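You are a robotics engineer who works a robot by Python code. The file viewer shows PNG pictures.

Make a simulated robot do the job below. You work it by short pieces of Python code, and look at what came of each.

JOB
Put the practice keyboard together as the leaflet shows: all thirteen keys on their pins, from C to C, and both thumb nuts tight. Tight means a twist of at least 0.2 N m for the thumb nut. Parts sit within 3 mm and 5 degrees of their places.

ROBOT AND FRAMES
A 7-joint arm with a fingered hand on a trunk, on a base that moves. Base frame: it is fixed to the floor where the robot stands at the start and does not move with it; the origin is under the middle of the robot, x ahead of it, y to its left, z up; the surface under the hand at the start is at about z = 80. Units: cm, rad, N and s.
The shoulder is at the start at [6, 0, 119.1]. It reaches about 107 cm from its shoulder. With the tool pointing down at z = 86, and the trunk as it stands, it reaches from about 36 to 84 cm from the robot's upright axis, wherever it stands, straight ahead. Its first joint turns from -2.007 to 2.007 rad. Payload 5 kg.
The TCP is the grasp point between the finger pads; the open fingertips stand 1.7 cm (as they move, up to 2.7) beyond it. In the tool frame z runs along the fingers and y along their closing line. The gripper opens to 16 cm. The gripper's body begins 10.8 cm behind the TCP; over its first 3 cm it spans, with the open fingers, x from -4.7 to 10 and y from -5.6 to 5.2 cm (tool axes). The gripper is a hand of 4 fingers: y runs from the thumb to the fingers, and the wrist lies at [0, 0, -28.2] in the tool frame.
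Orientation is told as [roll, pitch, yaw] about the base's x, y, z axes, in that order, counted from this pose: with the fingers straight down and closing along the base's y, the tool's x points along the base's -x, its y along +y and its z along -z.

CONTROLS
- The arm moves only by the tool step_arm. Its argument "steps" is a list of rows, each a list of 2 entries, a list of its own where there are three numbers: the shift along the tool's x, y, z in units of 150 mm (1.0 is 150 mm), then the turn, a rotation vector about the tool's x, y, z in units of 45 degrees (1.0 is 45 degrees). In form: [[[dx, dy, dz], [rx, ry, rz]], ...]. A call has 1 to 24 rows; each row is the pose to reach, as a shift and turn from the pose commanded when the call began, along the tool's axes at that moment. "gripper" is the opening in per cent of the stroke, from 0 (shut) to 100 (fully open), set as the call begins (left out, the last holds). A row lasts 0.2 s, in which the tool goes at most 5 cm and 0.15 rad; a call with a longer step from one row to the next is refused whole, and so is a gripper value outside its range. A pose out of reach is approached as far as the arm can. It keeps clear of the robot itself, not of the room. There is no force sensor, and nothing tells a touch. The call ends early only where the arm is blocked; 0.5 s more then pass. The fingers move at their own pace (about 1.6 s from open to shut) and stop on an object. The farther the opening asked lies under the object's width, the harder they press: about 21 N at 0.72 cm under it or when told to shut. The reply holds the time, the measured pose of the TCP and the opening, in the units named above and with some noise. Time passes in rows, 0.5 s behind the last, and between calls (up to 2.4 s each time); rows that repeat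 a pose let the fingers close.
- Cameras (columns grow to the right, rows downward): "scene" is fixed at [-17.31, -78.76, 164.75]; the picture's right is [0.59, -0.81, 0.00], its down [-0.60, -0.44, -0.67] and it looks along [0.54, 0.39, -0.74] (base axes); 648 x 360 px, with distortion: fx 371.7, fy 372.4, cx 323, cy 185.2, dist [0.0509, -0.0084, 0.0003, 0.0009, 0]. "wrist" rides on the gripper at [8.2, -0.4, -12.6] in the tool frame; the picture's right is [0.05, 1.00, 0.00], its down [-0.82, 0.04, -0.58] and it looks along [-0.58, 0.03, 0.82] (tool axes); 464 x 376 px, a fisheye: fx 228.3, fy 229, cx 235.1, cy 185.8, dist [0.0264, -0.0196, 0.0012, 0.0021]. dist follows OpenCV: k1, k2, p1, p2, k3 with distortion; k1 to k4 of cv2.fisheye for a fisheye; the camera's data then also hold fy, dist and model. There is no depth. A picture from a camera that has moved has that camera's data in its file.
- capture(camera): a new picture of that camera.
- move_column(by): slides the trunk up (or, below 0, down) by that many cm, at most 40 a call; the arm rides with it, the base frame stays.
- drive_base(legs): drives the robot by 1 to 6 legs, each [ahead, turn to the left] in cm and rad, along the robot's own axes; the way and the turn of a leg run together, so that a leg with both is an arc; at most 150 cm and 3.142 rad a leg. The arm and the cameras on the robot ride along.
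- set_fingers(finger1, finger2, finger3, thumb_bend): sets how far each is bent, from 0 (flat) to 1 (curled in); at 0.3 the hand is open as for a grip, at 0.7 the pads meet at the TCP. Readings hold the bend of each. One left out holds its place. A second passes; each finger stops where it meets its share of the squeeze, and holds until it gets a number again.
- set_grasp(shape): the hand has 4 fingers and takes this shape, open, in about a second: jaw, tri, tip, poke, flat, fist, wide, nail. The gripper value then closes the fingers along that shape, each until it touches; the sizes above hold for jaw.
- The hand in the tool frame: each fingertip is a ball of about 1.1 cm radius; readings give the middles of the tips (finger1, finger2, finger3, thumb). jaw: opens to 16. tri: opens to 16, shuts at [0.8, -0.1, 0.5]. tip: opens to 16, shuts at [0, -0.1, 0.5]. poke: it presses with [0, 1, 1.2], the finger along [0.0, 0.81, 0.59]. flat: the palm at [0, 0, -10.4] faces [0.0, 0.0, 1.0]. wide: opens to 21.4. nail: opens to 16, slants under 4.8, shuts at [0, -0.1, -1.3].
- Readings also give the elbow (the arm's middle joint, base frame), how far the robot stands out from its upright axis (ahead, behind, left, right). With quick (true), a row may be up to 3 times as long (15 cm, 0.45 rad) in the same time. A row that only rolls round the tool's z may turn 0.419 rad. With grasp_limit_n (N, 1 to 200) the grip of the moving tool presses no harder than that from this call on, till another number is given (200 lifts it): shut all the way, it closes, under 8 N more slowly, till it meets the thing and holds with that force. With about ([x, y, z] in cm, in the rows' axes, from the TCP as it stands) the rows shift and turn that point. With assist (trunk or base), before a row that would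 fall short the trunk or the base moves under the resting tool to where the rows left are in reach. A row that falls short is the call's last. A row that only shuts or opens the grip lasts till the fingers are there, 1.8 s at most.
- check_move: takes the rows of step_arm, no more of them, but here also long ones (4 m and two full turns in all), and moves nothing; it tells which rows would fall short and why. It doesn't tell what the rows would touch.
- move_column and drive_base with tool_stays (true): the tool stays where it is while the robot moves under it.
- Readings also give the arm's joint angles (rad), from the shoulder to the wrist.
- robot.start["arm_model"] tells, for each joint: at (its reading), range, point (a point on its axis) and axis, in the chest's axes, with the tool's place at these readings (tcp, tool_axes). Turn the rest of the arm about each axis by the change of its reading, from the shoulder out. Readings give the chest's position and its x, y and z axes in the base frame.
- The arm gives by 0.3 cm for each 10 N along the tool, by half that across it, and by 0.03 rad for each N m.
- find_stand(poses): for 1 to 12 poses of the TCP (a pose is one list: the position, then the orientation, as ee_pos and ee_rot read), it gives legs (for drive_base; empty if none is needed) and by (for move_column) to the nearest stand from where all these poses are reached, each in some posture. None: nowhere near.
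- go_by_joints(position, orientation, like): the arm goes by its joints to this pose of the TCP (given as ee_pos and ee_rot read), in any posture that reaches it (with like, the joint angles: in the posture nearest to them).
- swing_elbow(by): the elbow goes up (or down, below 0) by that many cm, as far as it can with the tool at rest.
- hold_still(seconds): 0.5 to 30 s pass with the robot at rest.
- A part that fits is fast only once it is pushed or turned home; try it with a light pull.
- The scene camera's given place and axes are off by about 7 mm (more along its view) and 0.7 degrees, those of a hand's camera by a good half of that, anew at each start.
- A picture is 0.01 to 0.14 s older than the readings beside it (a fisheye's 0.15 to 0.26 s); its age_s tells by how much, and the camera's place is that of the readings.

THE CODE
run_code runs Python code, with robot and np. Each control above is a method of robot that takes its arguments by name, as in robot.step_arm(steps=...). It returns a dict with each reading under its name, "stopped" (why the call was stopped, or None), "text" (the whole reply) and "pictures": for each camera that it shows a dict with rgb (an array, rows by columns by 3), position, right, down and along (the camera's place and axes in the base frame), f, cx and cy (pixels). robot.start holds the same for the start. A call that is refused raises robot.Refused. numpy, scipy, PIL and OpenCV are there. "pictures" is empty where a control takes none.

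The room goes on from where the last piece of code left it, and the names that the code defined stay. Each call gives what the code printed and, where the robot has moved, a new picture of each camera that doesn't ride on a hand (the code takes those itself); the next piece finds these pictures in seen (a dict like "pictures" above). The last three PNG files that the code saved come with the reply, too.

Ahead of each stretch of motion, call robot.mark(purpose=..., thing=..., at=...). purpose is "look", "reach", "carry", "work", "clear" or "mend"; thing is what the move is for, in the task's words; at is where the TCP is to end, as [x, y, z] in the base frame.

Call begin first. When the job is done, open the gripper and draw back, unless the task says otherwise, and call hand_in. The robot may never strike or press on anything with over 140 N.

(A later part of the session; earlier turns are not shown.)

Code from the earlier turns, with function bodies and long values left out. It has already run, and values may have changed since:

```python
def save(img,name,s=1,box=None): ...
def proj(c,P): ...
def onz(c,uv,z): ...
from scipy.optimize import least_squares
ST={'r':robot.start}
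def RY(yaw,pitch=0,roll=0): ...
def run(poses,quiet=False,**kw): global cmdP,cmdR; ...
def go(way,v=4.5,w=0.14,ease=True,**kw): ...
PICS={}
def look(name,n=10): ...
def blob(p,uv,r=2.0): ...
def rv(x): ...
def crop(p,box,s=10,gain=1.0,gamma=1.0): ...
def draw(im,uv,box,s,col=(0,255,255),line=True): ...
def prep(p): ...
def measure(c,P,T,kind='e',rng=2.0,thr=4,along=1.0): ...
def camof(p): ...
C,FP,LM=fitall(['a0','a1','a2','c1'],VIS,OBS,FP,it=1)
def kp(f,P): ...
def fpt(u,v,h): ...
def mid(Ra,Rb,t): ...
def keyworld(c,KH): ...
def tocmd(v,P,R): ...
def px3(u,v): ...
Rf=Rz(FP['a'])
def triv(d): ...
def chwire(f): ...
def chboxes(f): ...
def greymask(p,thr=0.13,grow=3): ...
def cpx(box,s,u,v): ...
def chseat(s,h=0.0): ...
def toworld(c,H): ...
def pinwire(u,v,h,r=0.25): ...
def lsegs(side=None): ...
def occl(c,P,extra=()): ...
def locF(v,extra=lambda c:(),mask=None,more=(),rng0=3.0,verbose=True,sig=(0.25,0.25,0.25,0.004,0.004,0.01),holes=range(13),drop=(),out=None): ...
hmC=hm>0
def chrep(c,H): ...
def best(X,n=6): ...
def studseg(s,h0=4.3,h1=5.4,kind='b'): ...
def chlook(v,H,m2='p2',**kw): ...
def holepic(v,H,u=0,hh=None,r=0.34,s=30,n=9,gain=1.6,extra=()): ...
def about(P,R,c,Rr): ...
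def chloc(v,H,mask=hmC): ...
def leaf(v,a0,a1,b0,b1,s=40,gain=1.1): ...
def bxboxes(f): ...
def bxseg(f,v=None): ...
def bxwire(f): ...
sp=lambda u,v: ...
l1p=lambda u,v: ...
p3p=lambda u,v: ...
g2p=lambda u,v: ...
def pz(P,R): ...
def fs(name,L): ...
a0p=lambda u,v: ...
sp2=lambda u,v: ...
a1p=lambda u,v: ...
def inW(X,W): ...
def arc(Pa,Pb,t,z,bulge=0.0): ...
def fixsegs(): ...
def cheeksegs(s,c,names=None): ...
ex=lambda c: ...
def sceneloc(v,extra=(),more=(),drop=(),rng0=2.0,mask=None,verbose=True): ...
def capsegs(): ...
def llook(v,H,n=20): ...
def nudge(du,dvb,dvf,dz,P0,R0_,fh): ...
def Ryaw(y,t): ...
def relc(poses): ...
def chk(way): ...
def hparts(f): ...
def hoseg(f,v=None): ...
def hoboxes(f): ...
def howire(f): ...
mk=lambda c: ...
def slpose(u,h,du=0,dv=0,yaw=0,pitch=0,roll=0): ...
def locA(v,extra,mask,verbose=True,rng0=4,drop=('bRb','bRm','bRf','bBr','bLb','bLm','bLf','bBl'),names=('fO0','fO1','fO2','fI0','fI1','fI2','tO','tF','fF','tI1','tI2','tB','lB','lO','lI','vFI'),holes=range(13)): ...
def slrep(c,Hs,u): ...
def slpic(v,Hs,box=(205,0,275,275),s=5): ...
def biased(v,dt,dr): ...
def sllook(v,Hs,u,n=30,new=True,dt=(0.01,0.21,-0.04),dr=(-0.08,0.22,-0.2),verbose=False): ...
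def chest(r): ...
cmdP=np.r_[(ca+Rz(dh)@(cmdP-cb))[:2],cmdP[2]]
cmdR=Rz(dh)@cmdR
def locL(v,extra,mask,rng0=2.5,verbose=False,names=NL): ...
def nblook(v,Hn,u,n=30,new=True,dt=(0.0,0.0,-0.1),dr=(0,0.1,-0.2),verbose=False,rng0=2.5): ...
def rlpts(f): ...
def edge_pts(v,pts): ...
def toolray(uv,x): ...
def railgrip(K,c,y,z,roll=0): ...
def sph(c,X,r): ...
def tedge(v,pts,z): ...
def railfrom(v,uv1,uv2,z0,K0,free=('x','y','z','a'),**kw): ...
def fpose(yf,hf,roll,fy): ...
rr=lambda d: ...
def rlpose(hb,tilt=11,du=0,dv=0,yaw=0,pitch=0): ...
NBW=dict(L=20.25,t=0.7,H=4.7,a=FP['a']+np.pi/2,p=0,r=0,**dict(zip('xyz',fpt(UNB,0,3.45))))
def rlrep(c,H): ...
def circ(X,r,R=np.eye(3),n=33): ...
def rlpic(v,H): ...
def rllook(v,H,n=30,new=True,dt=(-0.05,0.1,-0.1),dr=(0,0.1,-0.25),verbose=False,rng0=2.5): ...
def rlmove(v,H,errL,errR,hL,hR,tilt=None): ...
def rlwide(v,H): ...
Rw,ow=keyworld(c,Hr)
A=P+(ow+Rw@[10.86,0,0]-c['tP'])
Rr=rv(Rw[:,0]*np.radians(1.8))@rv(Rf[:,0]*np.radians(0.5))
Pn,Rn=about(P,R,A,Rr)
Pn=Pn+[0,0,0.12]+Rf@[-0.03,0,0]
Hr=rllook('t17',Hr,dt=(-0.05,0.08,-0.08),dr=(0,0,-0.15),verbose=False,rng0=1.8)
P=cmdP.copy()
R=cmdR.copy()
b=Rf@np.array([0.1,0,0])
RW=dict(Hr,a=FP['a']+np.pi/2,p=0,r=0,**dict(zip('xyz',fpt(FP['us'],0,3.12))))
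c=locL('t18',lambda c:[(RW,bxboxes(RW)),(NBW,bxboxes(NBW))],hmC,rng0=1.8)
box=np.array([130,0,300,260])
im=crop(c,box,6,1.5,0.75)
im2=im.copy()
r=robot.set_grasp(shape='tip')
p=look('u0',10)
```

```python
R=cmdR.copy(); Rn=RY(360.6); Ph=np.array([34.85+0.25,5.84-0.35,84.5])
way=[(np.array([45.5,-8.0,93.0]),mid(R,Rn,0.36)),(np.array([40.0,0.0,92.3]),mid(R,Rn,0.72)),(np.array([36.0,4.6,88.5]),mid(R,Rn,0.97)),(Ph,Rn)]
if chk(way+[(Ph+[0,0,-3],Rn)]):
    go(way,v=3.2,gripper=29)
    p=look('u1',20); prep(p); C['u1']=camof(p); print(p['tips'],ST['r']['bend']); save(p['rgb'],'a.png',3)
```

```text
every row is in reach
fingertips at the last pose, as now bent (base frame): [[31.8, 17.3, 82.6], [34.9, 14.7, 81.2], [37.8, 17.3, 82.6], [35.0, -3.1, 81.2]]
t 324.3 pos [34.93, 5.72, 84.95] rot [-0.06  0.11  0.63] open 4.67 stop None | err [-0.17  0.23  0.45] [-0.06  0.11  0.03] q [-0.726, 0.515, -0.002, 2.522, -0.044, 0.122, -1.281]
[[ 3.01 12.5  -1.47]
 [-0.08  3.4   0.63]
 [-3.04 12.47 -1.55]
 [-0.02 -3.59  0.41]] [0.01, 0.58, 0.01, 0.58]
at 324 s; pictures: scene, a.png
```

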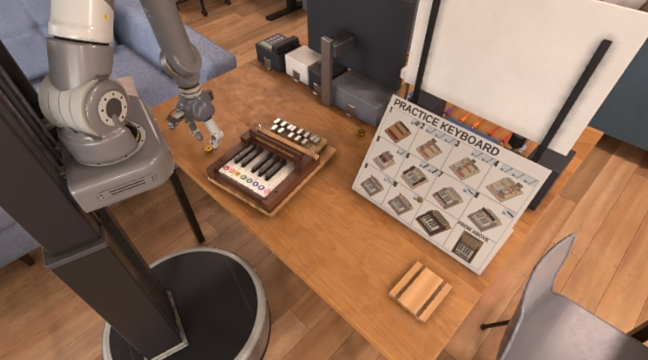

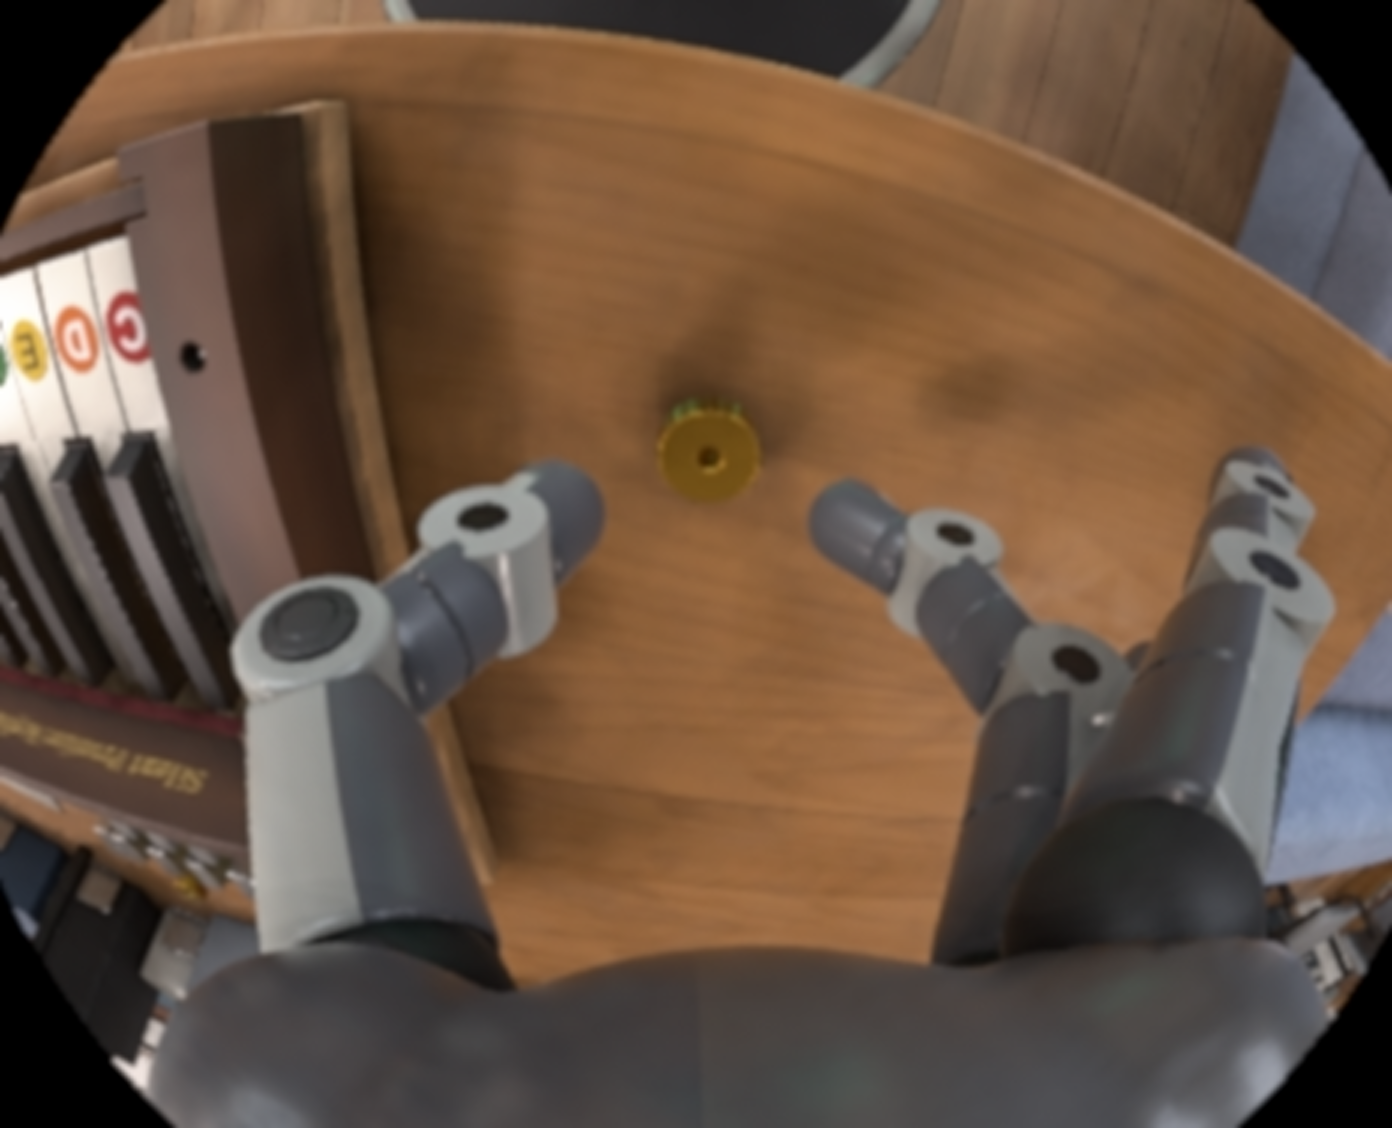

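```python
hs={}
for v in ('u1','p1','p2','o6','p3','p4b'):
    c=C[v]; uv=proj(c,np.array([34.85,5.84,81.35])); 
    if v=='u1': uv=px3(709,457)
    hs[v]=blob(PICS[v],blob(PICS[v],uv,4 if v in('u1','p1','p2','o6') else 2.5),3 if v in('u1','p1','p2') else 2)
print({k:np.round(a,1) for k,a in hs.items()})
for vs in (('u1','p1','p2','o6','p3','p4b'),('u1','p1','p2'),('u1','o6','p3'),('p1','p2','o6','p3')): print(vs,triv({v:hs[v] for v in vs}))
def nutwire(X,r=1.45,t=0.9,rc=0.7,H=1.6,R=np.eye(3)):
    z=R[:,2]; return [circ(X,r,R),circ(X-z*t,r,R),circ(X-z*H,rc,R),circ(X,0.28,R)]
X=triv(hs)[0]; ims=[]
for v,Xn,n,s in (('u1',X,30,10),('o6',X,20,15),('p3',X,15,20),('q1',np.array([71.34,-31.1,81.35]),15,20),('q2',np.array([71.34,-31.1,81.35]),15,20),('S20',None,15,20)):
    c=C[v] if v in C else PICS[v]; uv=proj(c,Xn) if Xn is not None else np.array([208.5,148.5]); box=np.round(np.r_[uv-n,uv+n]).astype(int); im=crop(c,box,s,1.5,0.75)
    if Xn is not None:
        for w in nutwire(Xn): draw(im,proj(c,w),box,s)
    ims.append(im)
save(np.vstack([np.hstack(ims[:3]),np.hstack(ims[3:])]),'a.png')
```

```text
{'u1': array([235. , 152.2]), 'p1': array([224.4,   7.6]), 'p2': array([223.7,  -2. ]), 'o6': array([105.8, 147.3]), 'p3': array([ 35.6, 185.4]), 'p4b': array([ 28.6, 190.5])}
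('u1', 'p1', 'p2', 'o6', 'p3', 'p4b') (array([34.69228869,  5.75019929, 81.53118405]), array([1.6, 1.4, 2.9, 2.1, 0.3, 0.6]))
('u1', 'p1', 'p2') (array([34.55264596,  5.86651787, 81.9098662 ]), array([0.6, 1.1, 1. ]))
('u1', 'o6', 'p3') (array([34.77542308,  5.78987151, 81.43291354]), array([1. , 1.2, 0.9]))
('p1', 'p2', 'o6', 'p3') (array([34.65258298,  5.70282545, 81.46499409]), array([1.1, 2.4, 2.1, 0.4]))
at 324 s; pictures: a.png
```

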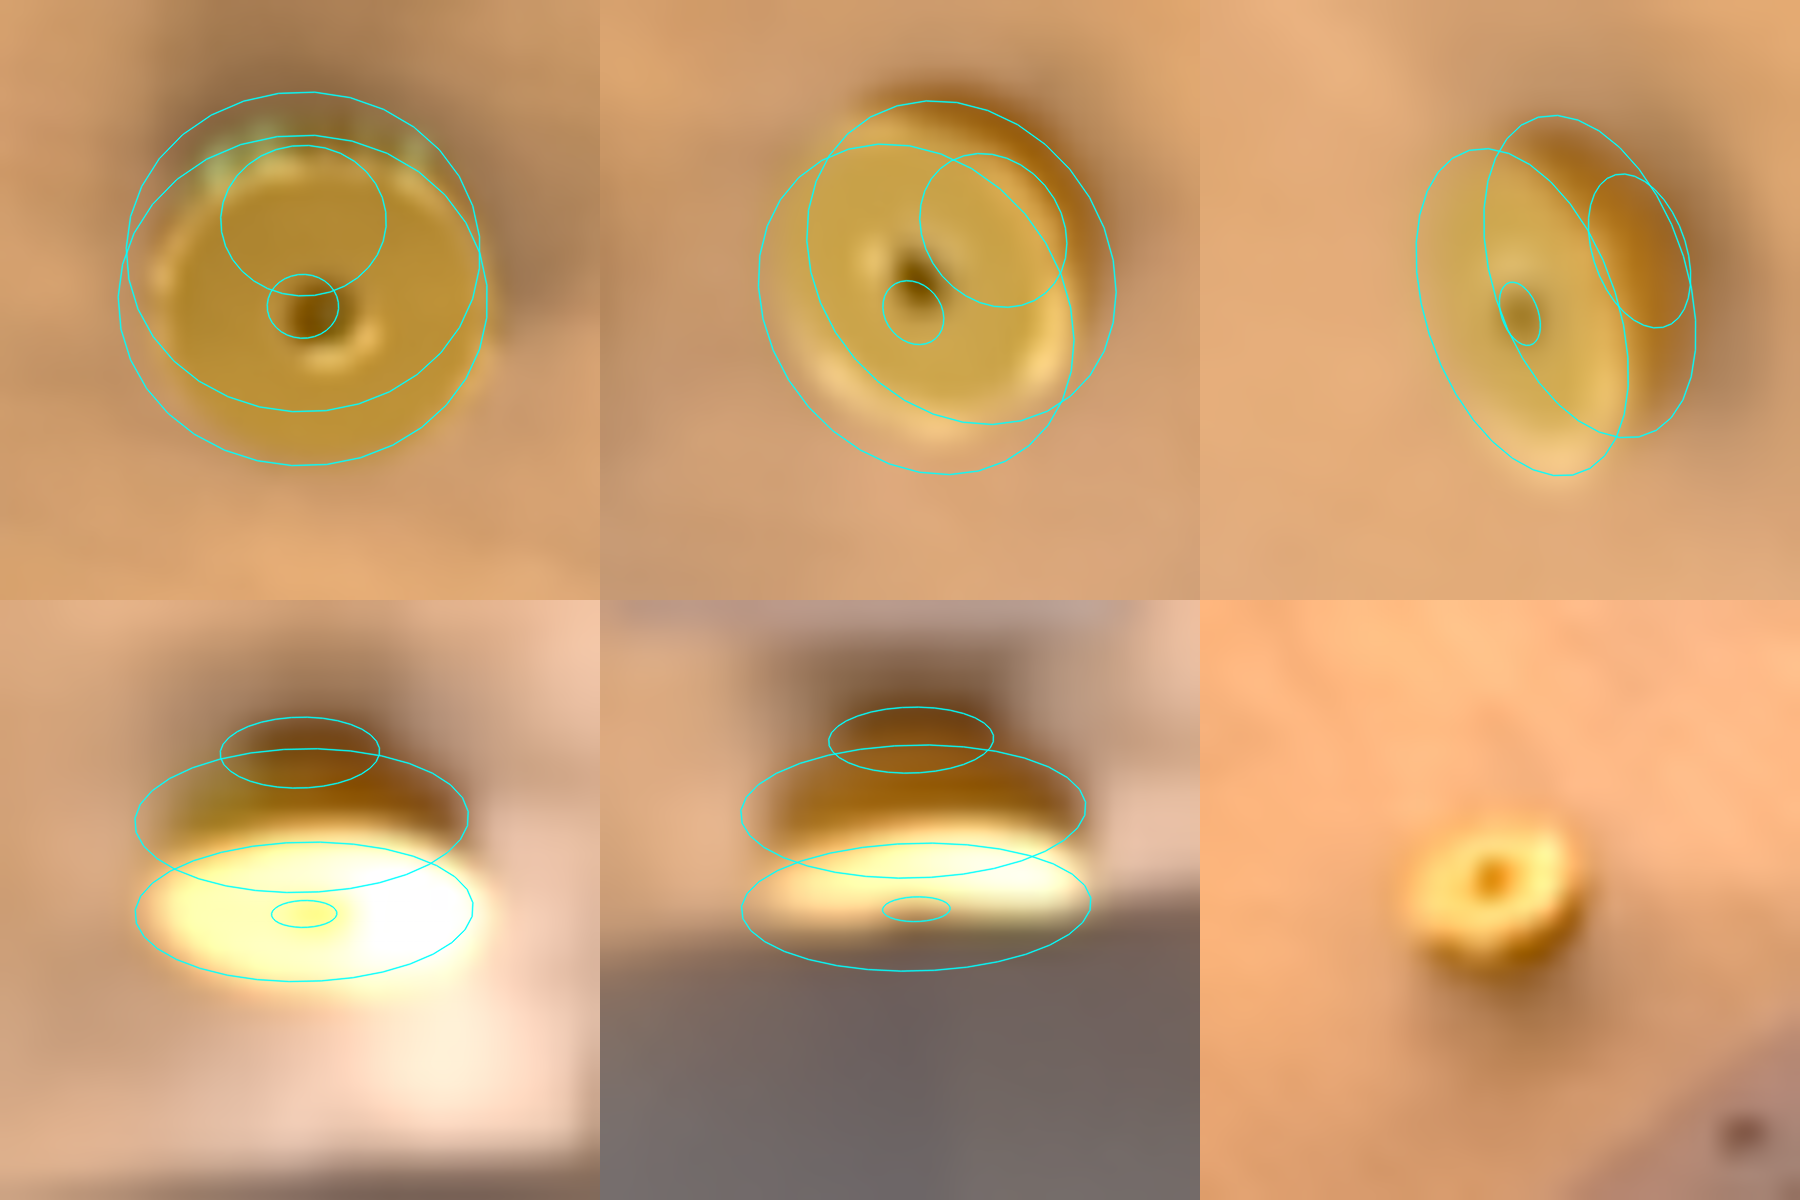

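```python
print(list(lsegs().keys()))
def nutfit(c,X,r=1.4,free=(0,1),R=np.eye(3),rng0=3.0,it=4,mask=None,verbose=True,freer=False,arcs=None):
    """fit the silhouette of the disc's top rim (the half that faces away from the camera) and the bore"""
    prep(c); m=greymask(c) if mask is None else mask; X=np.array(X,float); free=list(free)
    d=R.T@(X-c['position']); a0=np.arctan2(d[1],d[0]); t=a0+np.radians(np.linspace(-100,100,41) if arcs is None else arcs)
    U=np.c_[np.cos(t),np.sin(t),0*t]@R.T; T=np.c_[-np.sin(t),np.cos(t),0*t]@R.T; z=R[:,2]
    def pts(x):
        Y=X.copy(); Y[free]=x[:len(free)]; rr=x[-1] if freer else r; return Y,Y+rr*U-0.1*z
    x=np.r_[X[free],[r] if freer else []]
    for k in range(it):
        Y,P=pts(x); uv,nr,ok,off,s_=measure(c,P,T,'e',rng=rng0 if k==0 else 1.6,thr=2,along=0.5); u=np.round(uv).astype(int); ok&=~m[u[:,1],u[:,0]]
        s=least_squares(lambda x:((proj(c,pts(x)[1][ok])-uv[ok])*nr[ok]).sum(1)/0.3,x,loss='soft_l1'); x=s.x
    if verbose: print('nut',np.round(pts(x)[0],3),'r %.3f'%(x[-1] if freer else r),ok.sum(),'rms %.2f'%(0.3*np.sqrt((s.fun**2).mean())))
    return pts(x)[0]
biased('u1',np.array([0,0,-0.1]),np.array([0,0,-0.2]))
c0=camof(PICS['u1']); c=locF('u1',extra=lambda c:[(chseat(-1),chboxes(chseat(-1))),(chseat(1),chboxes(chseat(1))),(NBW,bxboxes(NBW))],more=cheeksegs(-1,c0),rng0=2.5,holes=(),sig=(0.2,0.2,0.15,0.002,0.002,0.006))
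Xn=onz(c,px3(709,457),81.35); Xn=nutfit(c,Xn,freer=True,mask=np.zeros((376,464),bool)); print(c['tP'])
box=np.array([30,20,270,240]); im=crop(c,box,6,1.5,0.75)
for w in chwire(chseat(-1)): draw(im,proj(c,w),box,6,(255,0,0))
for n,(P_,T_,k) in lsegs().items(): draw(im,proj(c,P_),box,6,(0,255,0))
for w in nutwire(Xn,1.4,0.8,0.78): draw(im,proj(c,w),box,6)
save(im,'a.png')
```

```text
['bRb', 'bRm', 'bRf', 'bLb', 'bLm', 'bLf', 'bBr', 'bBl', 'bF', 'g0', 'g1', 'g2', 'g3', 'g4', 'g5', 'g6', 'g7', 'g8', 'g9', 'g10', 'g11']
 bLb 0.03/0.33(8) bLm 0.13/0.33(5) bLf -0.03/0.29(7) bBl 0.06/0.00(1) bF 0.06/0.00(1)
u1 true-cmd [0.119 0.263 0.191] [-0.05  0.1  -0.37] true-read [ 0.257  0.028 -0.094] [ 0.01 -0.01 -0.2 ] sd [0.049 0.041 0.07 ] [0.11 0.11 0.09]
nut [35.246  5.949 81.35 ] r 1.204 41 rms 0.54
[35.21916556  5.75340353 84.69069042]
at 324 s; pictures: a.png
```

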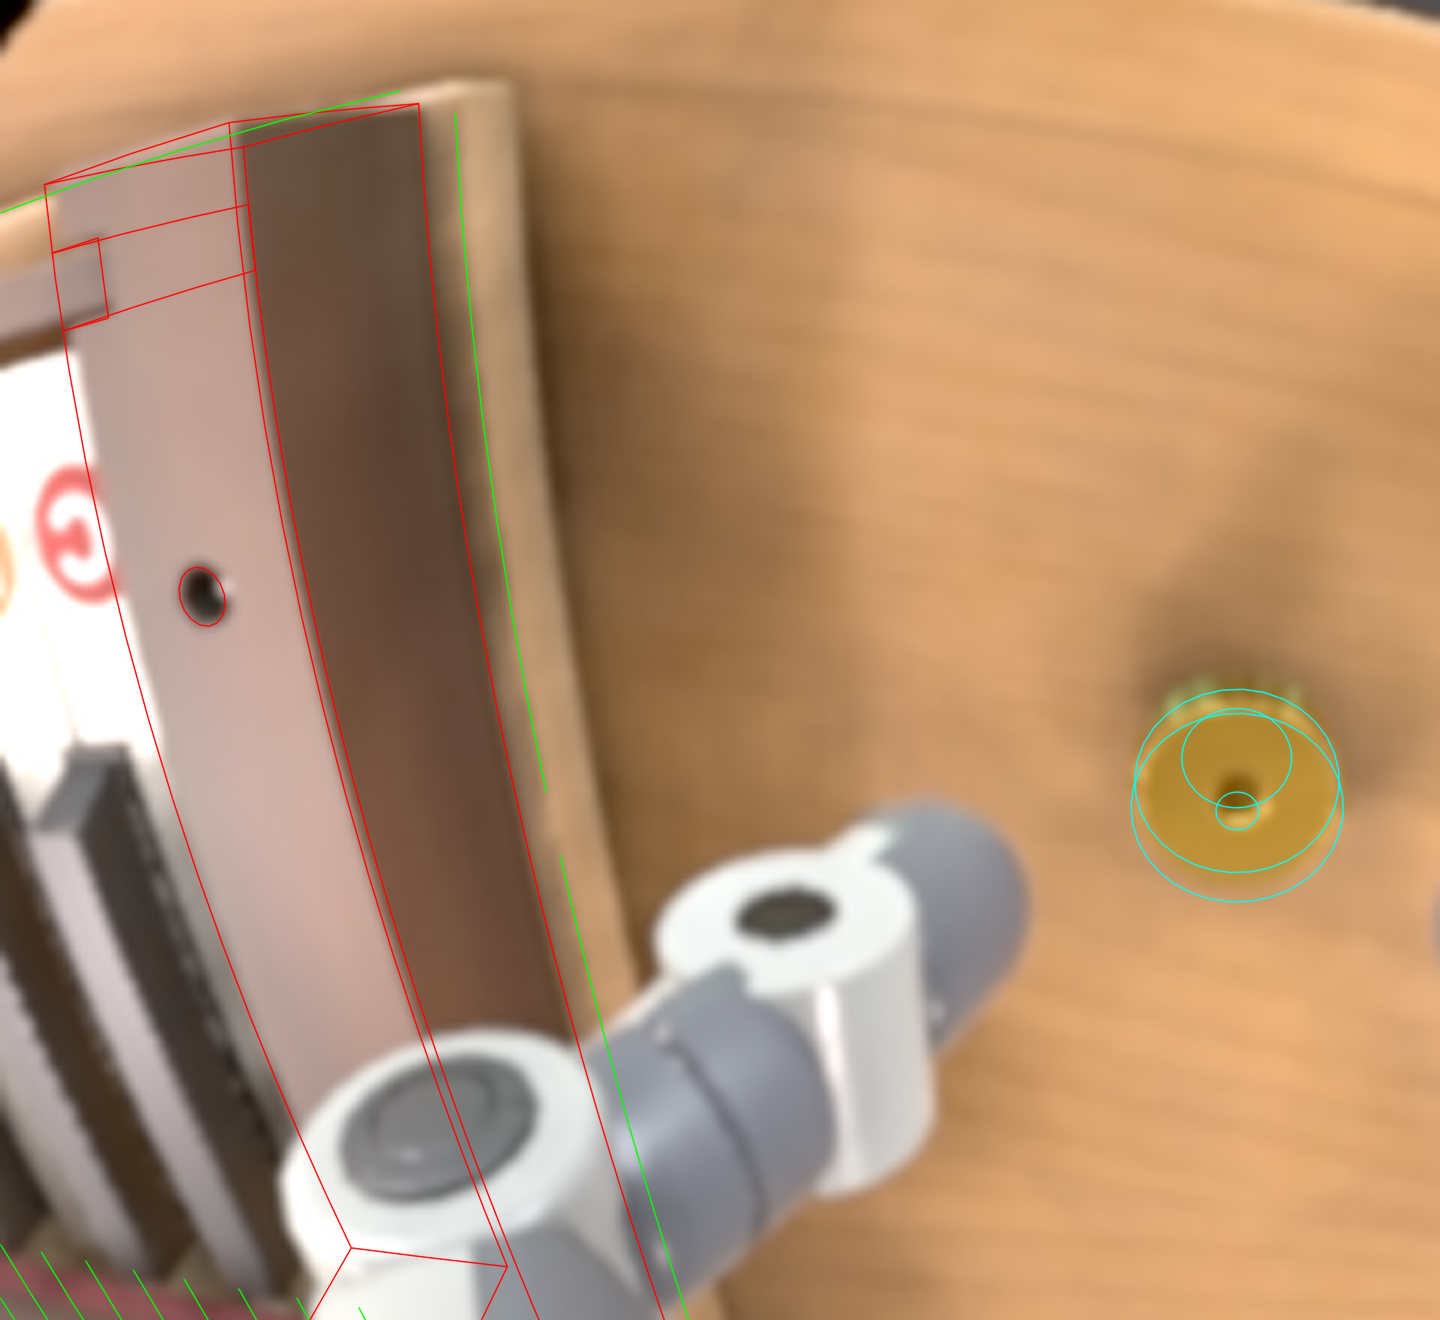

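```python
biased('u1',np.array([0,0,-0.1]),np.array([0,0,-0.2])); c=C['u1']=camof(PICS['u1'])
Xn=onz(c,np.array([236.2,151.7]),81.36); print(Xn,c['tP'])
Rg=RY(360.6); Pg=np.r_[Xn[:2],79.74+1.93]-Rg@np.array([0,0.05,0]); Pc,Rc=tocmd('u1',Pg,Rg); Rc=cmdR.copy(); print(Pc-cmdP)
P=cmdP.copy()
run([(np.r_[Pc[:2],P[2]-0.9],Rc),(Pc+[0,0,1.0],Rc),(Pc+[0,0,0.3],Rc),(Pc,Rc)],gripper=24)
p=look('u2',20); prep(p); biased('u2',np.array([0,0,-0.1]),np.array([0,0,-0.2])); c=C['u2']=camof(p); print(p['tips'],c['tP'])
box=np.array([160,120,310,220]); im=crop(c,box,10,1.6,0.75); im2=im.copy()
for w in nutwire(Xn,1.4,0.8,0.78): draw(im,proj(c,w),box,10)
save(np.vstack([im,im2]),'a.png')
```

```text
[34.76454345  5.94548587 81.36      ] [34.96233329  5.72506917 84.78459796]
[-0.19726625  0.17041944 -3.11459796]
t 325.6 pos [34.84, 5.91, 81.67] rot [-0.06  0.11  0.52] open 3.75 stop None | err [-0.06  0.25  0.28] [-0.06  0.11 -0.08] q [-0.731, 0.618, 0.0, 2.503, -0.023, 0.026, -1.246]
[[ 3.010e+00  1.250e+01 -1.470e+00]
 [ 2.000e-02  2.820e+00  6.300e-01]
 [-3.020e+00  1.228e+01 -1.270e+00]
 [ 1.000e-02 -3.080e+00  4.500e-01]] [34.84774528  5.89192409 81.59459796]
at 326 s; pictures: scene, a.png
```

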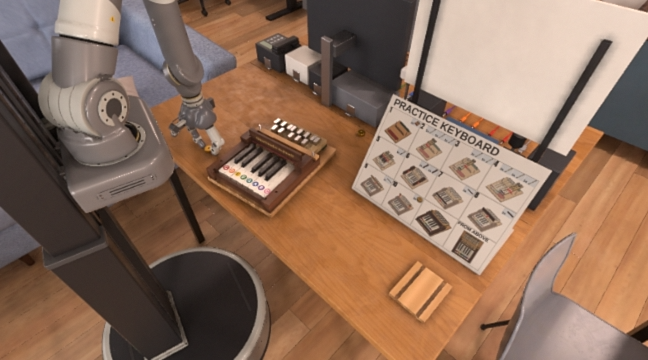

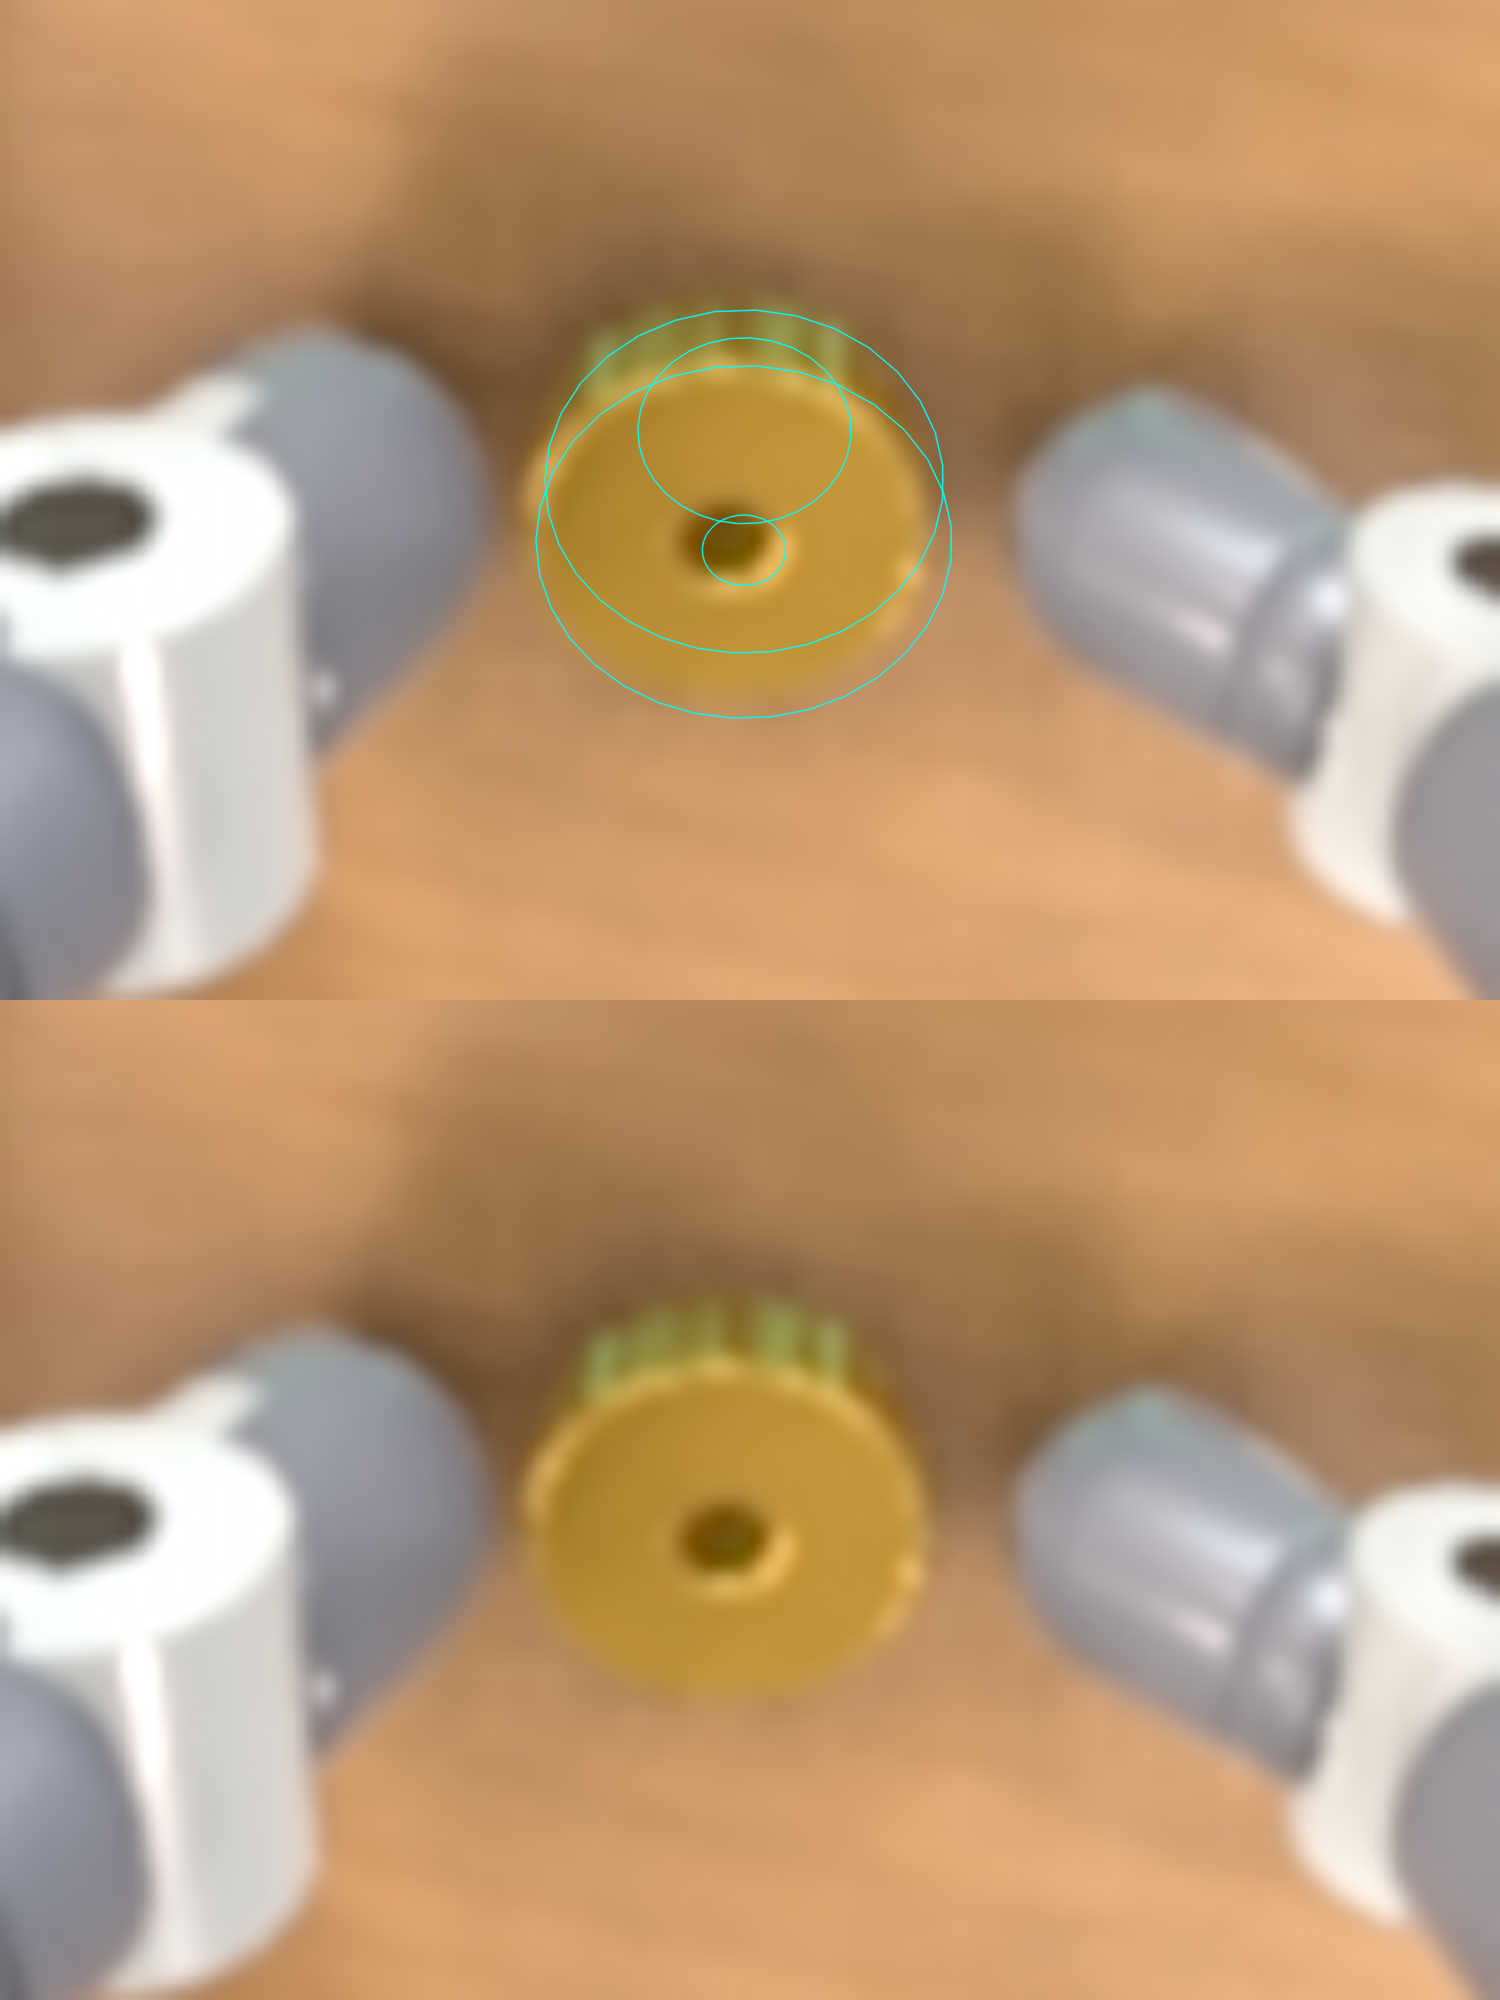

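```python
P=cmdP.copy()+[0,-0.15,-0.06]; R=cmdR.copy()
run([(P,R)],quiet=True)
run([(P,R)]*3,gripper=0,grasp_limit_n=15); print(ST['r']['fingertips'])
p=look('u3',16); prep(p)
robot.mark(purpose='carry',thing='thumb nut',at=[48.7,-5.8,89.0])
run([(P+[0,0,0.5],R),(P+[0,0,1.3],R)]); print(ST['r']['fingertips'])
p=look('u4',24); prep(p)
box=np.array([160,130,310,210]); save(np.vstack([crop(PICS[v],box,10,1.6,0.75) for v in ('u3','u4')]),'a.png')
```

```text
t 327.3 pos [34.83, 5.63, 81.92] rot [-0.17 -0.17  0.46] open 1.98 stop None | err [-0.07  0.12  0.59] [-0.17 -0.17 -0.14] q [-0.733, 0.613, -0.007, 2.506, -0.023, 0.024, -1.246]
[[3.01, 12.5, -1.47], [-0.05, 2.19, 0.67], [-3.05, 11.94, -0.97], [0.07, -2.45, 0.51]]
t 328.2 pos [34.73, 5.83, 82.9] rot [ 0.34 -0.17  0.63] open 2.15 stop None | err [-0.17  0.32  0.27] [ 0.35 -0.17  0.03] q [-0.709, 0.578, 0.009, 2.52, -0.037, 0.047, -1.255]
[[3.03, 10.5, 0.04], [-0.14, 1.99, 0.61], [-2.98, 10.43, 0.07], [0.01, -2.26, 0.46]]
at 328 s; pictures: scene, a.png
```

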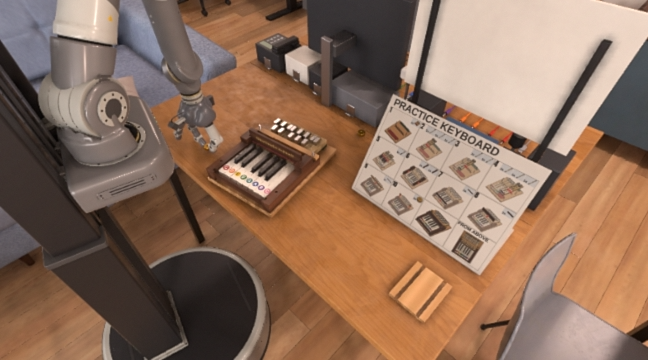

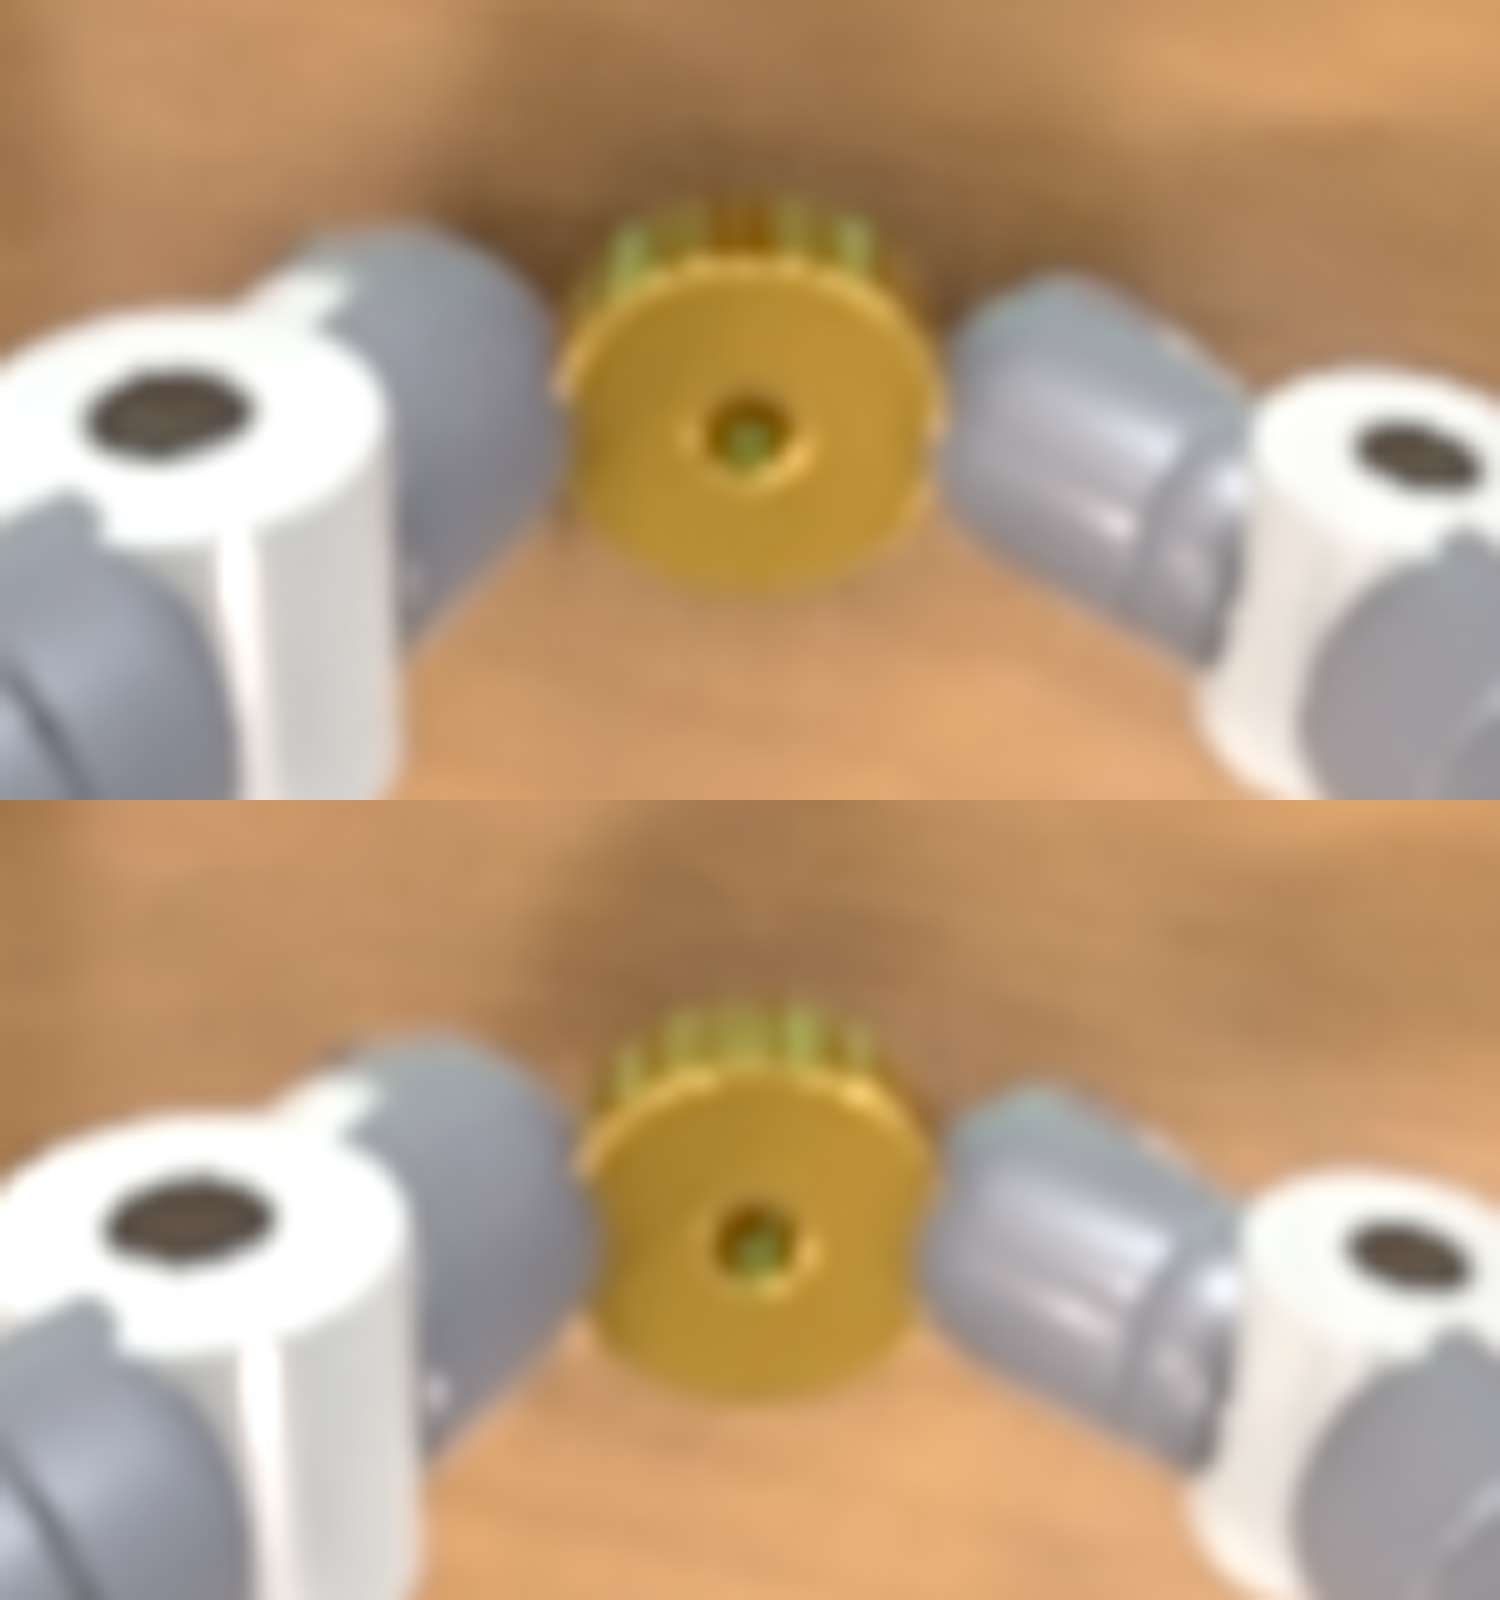

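```python
p=look('u5',24); prep(p)
box=np.array([160,130,310,210]); save(np.vstack([crop(PICS[v],box,10,1.6,0.75) for v in ('u4','u5')]),'a.png'); save(p['rgb'],'b.png',2)
print(np.round(toolray(cpx(box,10,757,443),0.0),2))
```

```text
[0.   0.15 0.46]
at 328 s; pictures: a.png, b.png
```

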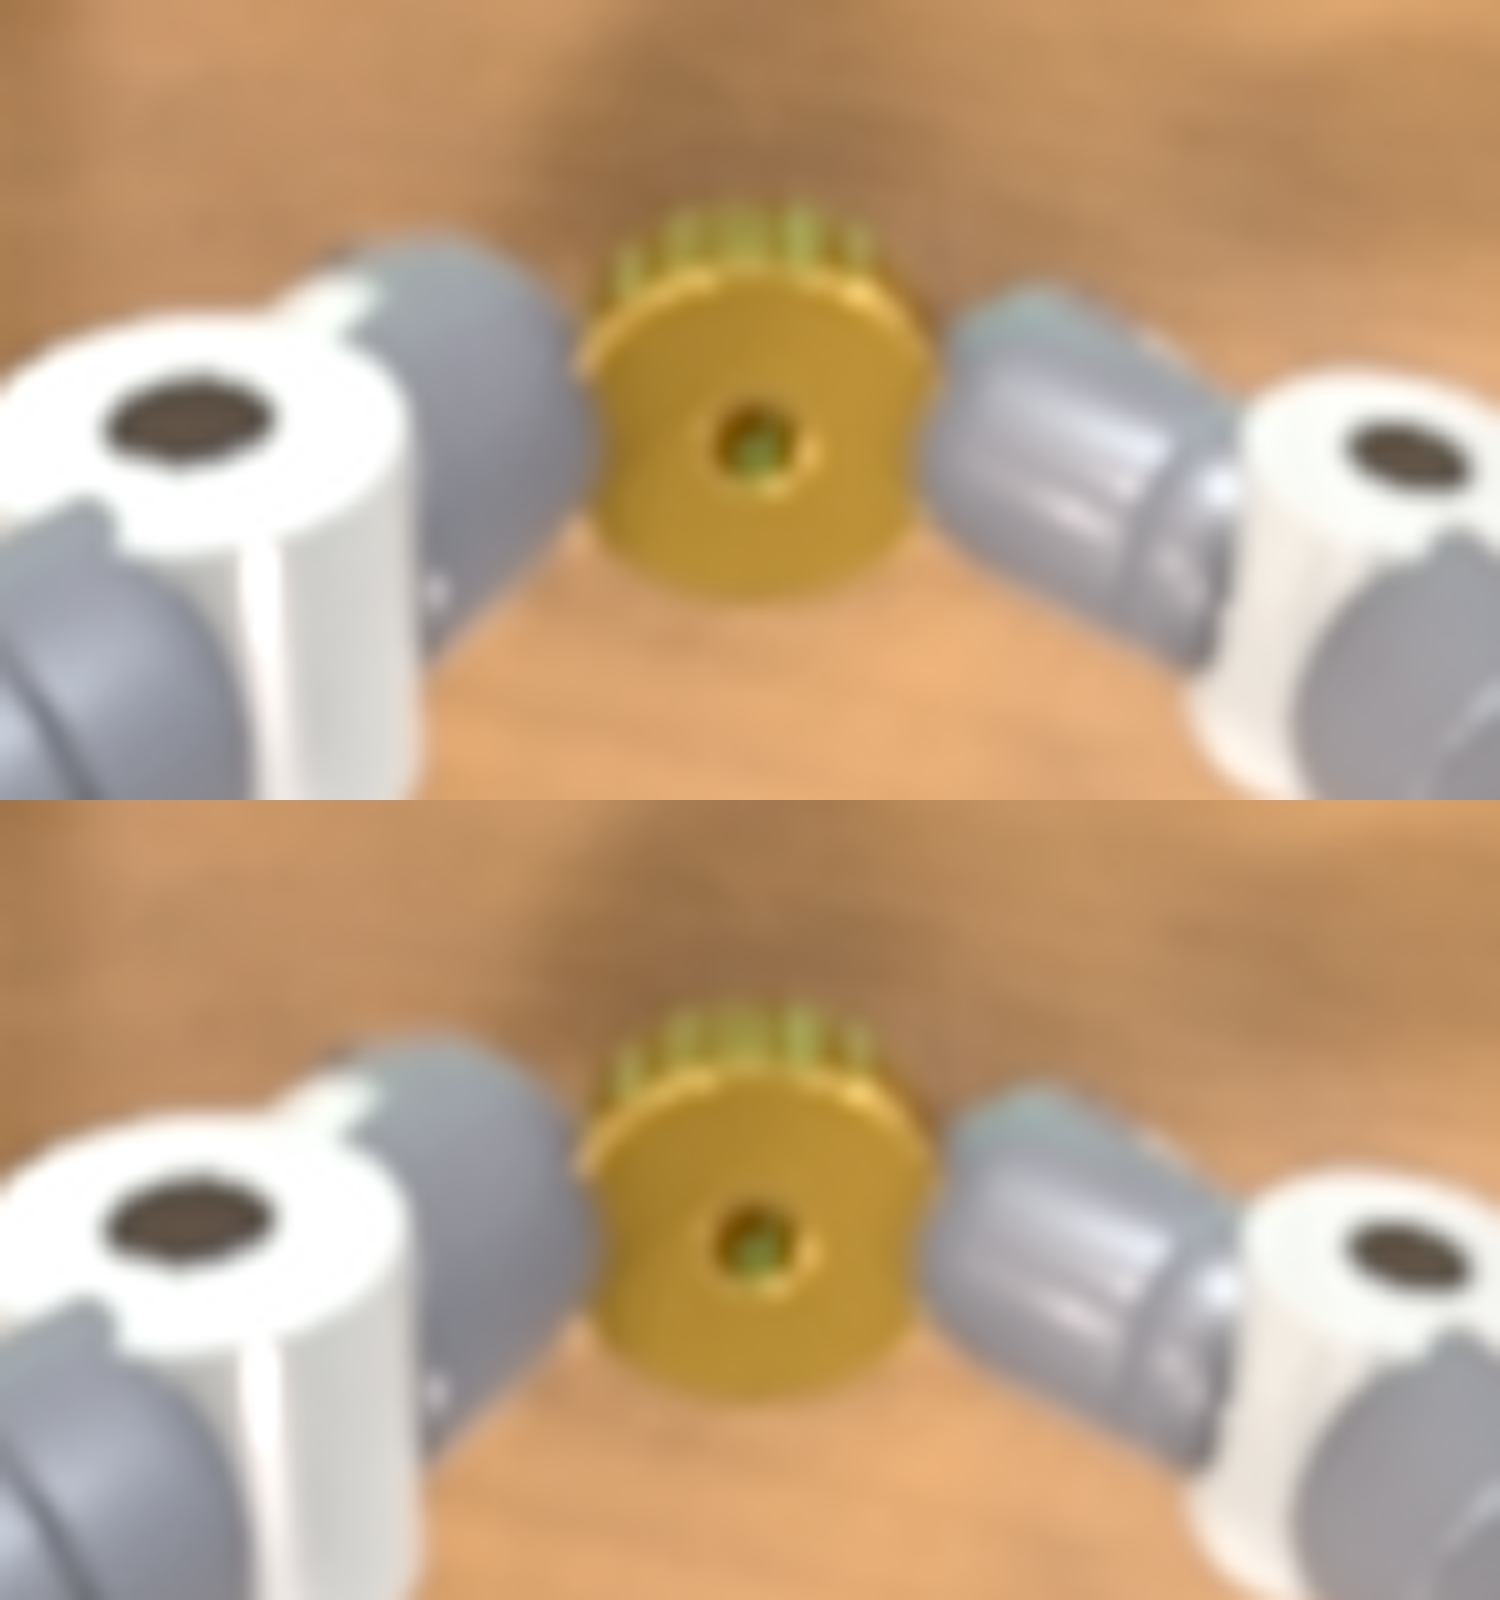

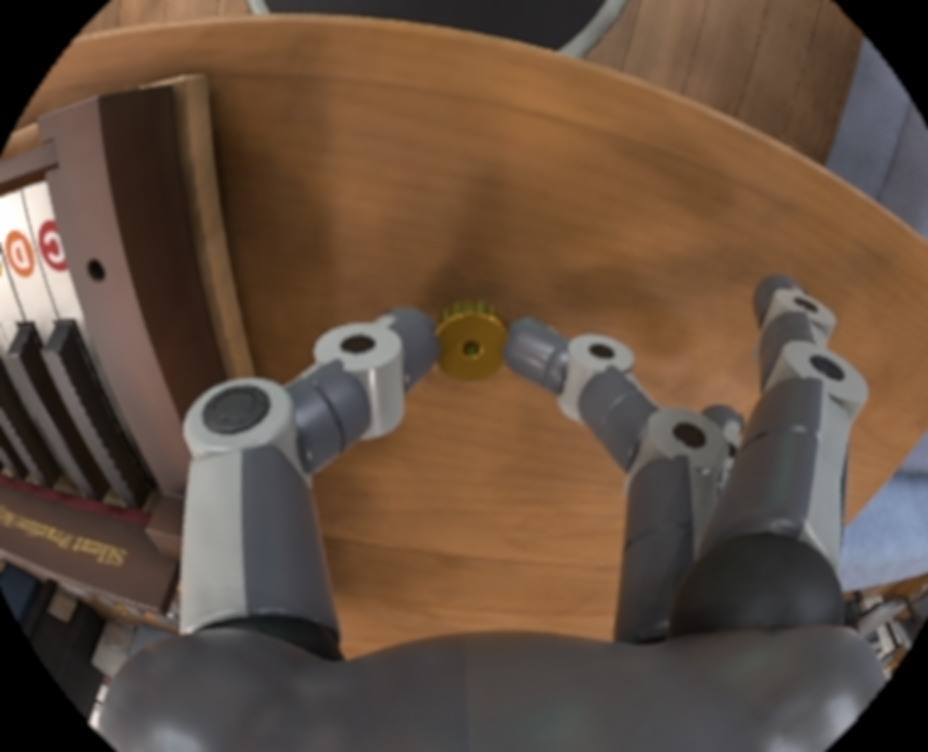

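```python
def locC(v,s_,dt=(0,0,-0.1),dr=(0,0,-0.2),rng0=2.2,verbose=False,names=None,drop=('bRb','bRm','bRf','bBr','bBl','bLb')+tuple('g%d'%i for i in range(12)),sig=(0.25,0.25,0.15,0.002,0.002,0.006),extra=()):
    biased(v,np.array(dt,float),np.array(dr,float)); c0=camof(PICS[v])
    return locF(v,extra=lambda c:[(NBW,bxboxes(NBW))]+list(extra),more=cheeksegs(s_,c0,names),rng0=rng0,holes=(),sig=sig,verbose=verbose,drop=drop)
for v in ('u1','u2','u3','u4'):
    c=locC(v,-1,dt=(0.1,0,-0.1),verbose=(v=='u2'))
    print('  hole',np.round(Rf.T@(onz(c,blob(PICS[v],proj(c,kp(chseat(-1),[-17.717,0,3.77])),5),FP['z']+3.77)-kp(chseat(-1),[-17.717,0,3.77])),2))
obs={'u1':np.array([236.2,151.7]),'u2':cpx((160,120),10,727,533),'o6':cpx(np.round(proj(C['o6'],X)-20),15,925-600,275),'p3':cpx(np.round(proj(C['p3'],X)-15),20,1522-1200,312)}
print(triv(obs)); print(triv({k:obs[k] for k in ('u1','u2','o6')})); print(triv({k:obs[k] for k in ('u1','u2','p3')}))
for z in (81.3,81.4,81.5):
    print(z,[np.round(C[v]['tR'].T@(onz(C[v],uv,z)-C[v]['tP']),2) for v,uv in (('u2',obs['u2']),('u3',cpx((160,130),10,750,430)))])
c=C['u2']; box=np.array([0,10,160,240]); im=crop(c,box,7,1.5,0.75)
for w in chwire(chseat(-1)): draw(im,proj(c,w),box,7,(255,0,0))
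save(im,'a.png')
```

```text
u1 true-cmd [0.082 0.392 0.375] [-0.07  0.19 -0.01] true-read [0.119 0.157 0.09 ] [-0.01  0.07  0.16] sd [0.034 0.037 0.048] [0.11 0.12 0.13]
  hole [ 0.07 -0.05  0.  ]
 bLm -0.78/0.00(1) bLf -0.16/0.36(8) bF 0.03/0.05(2) c-1lO - c-1lB - c-1tB - c-1tF -0.34/1.02(2) c-1tO - c-1tI1 - c-1tI2 -0.29/0.43(3) c-1fF 0.94/0.00(1) c-1vBO - c-1vFI - c-1vFO 0.20/0.13(4) c-1v1O - c-1v2I 0.41/0.01(2) c-1v2O - c-1f0 0.46/0.23(2) c-1f1 - c-1fD -0.33/0.05(2) c-1fI0 0.06/0.13(4) c-1fO0 -0.02/0.00(1) c-1fI1 - c-1fO1 -0.05/0.02(5) c-1fI2 0.59/0.00(1) c-1fO2 -0.05/0.04(5)
u2 true-cmd [0.122 0.264 0.332] [ 0.06  0.22 -0.23] true-read [0.077 0.033 0.123] [0.12 0.11 0.05] sd [0.031 0.028 0.036] [0.16 0.13 0.16]
  hole [-0.04  0.02  0.  ]
u3 true-cmd [0.084 0.232 0.593] [-0.19  0.01 -0.08] true-read [0.083 0.187 0.129] [-0.01  0.19  0.26] sd [0.035 0.022 0.027] [0.1  0.16 0.19]
  hole [ 0. -0.  0.]
u4 true-cmd [0.051 0.197 0.275] [ 0.33  0.09 -0.23] true-read [0.111 0.039 0.074] [-0.01  0.26 -0.06] sd [0.032 0.022 0.028] [0.1  0.14 0.15]
  hole [ 0.03 -0.01  0.  ]
(array([34.84924397,  5.87999702, 81.38644258]), array([3.4, 0.4, 1.7, 1.2]))
(array([34.95776567,  5.90913535, 81.25475955]), array([2.8, 0.6, 1.5]))
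(array([34.79351658,  5.92716504, 81.50461938]), array([2.8, 1. , 1. ]))
81.3 [array([ 0.1 , -0.06,  0.42]), array([0.  , 0.1 , 0.62])]
81.4 [array([ 0.16, -0.06,  0.32]), array([0.07, 0.1 , 0.52])]
81.5 [array([ 0.22, -0.06,  0.22]), array([0.13, 0.1 , 0.42])]
at 328 s; pictures: a.png
```

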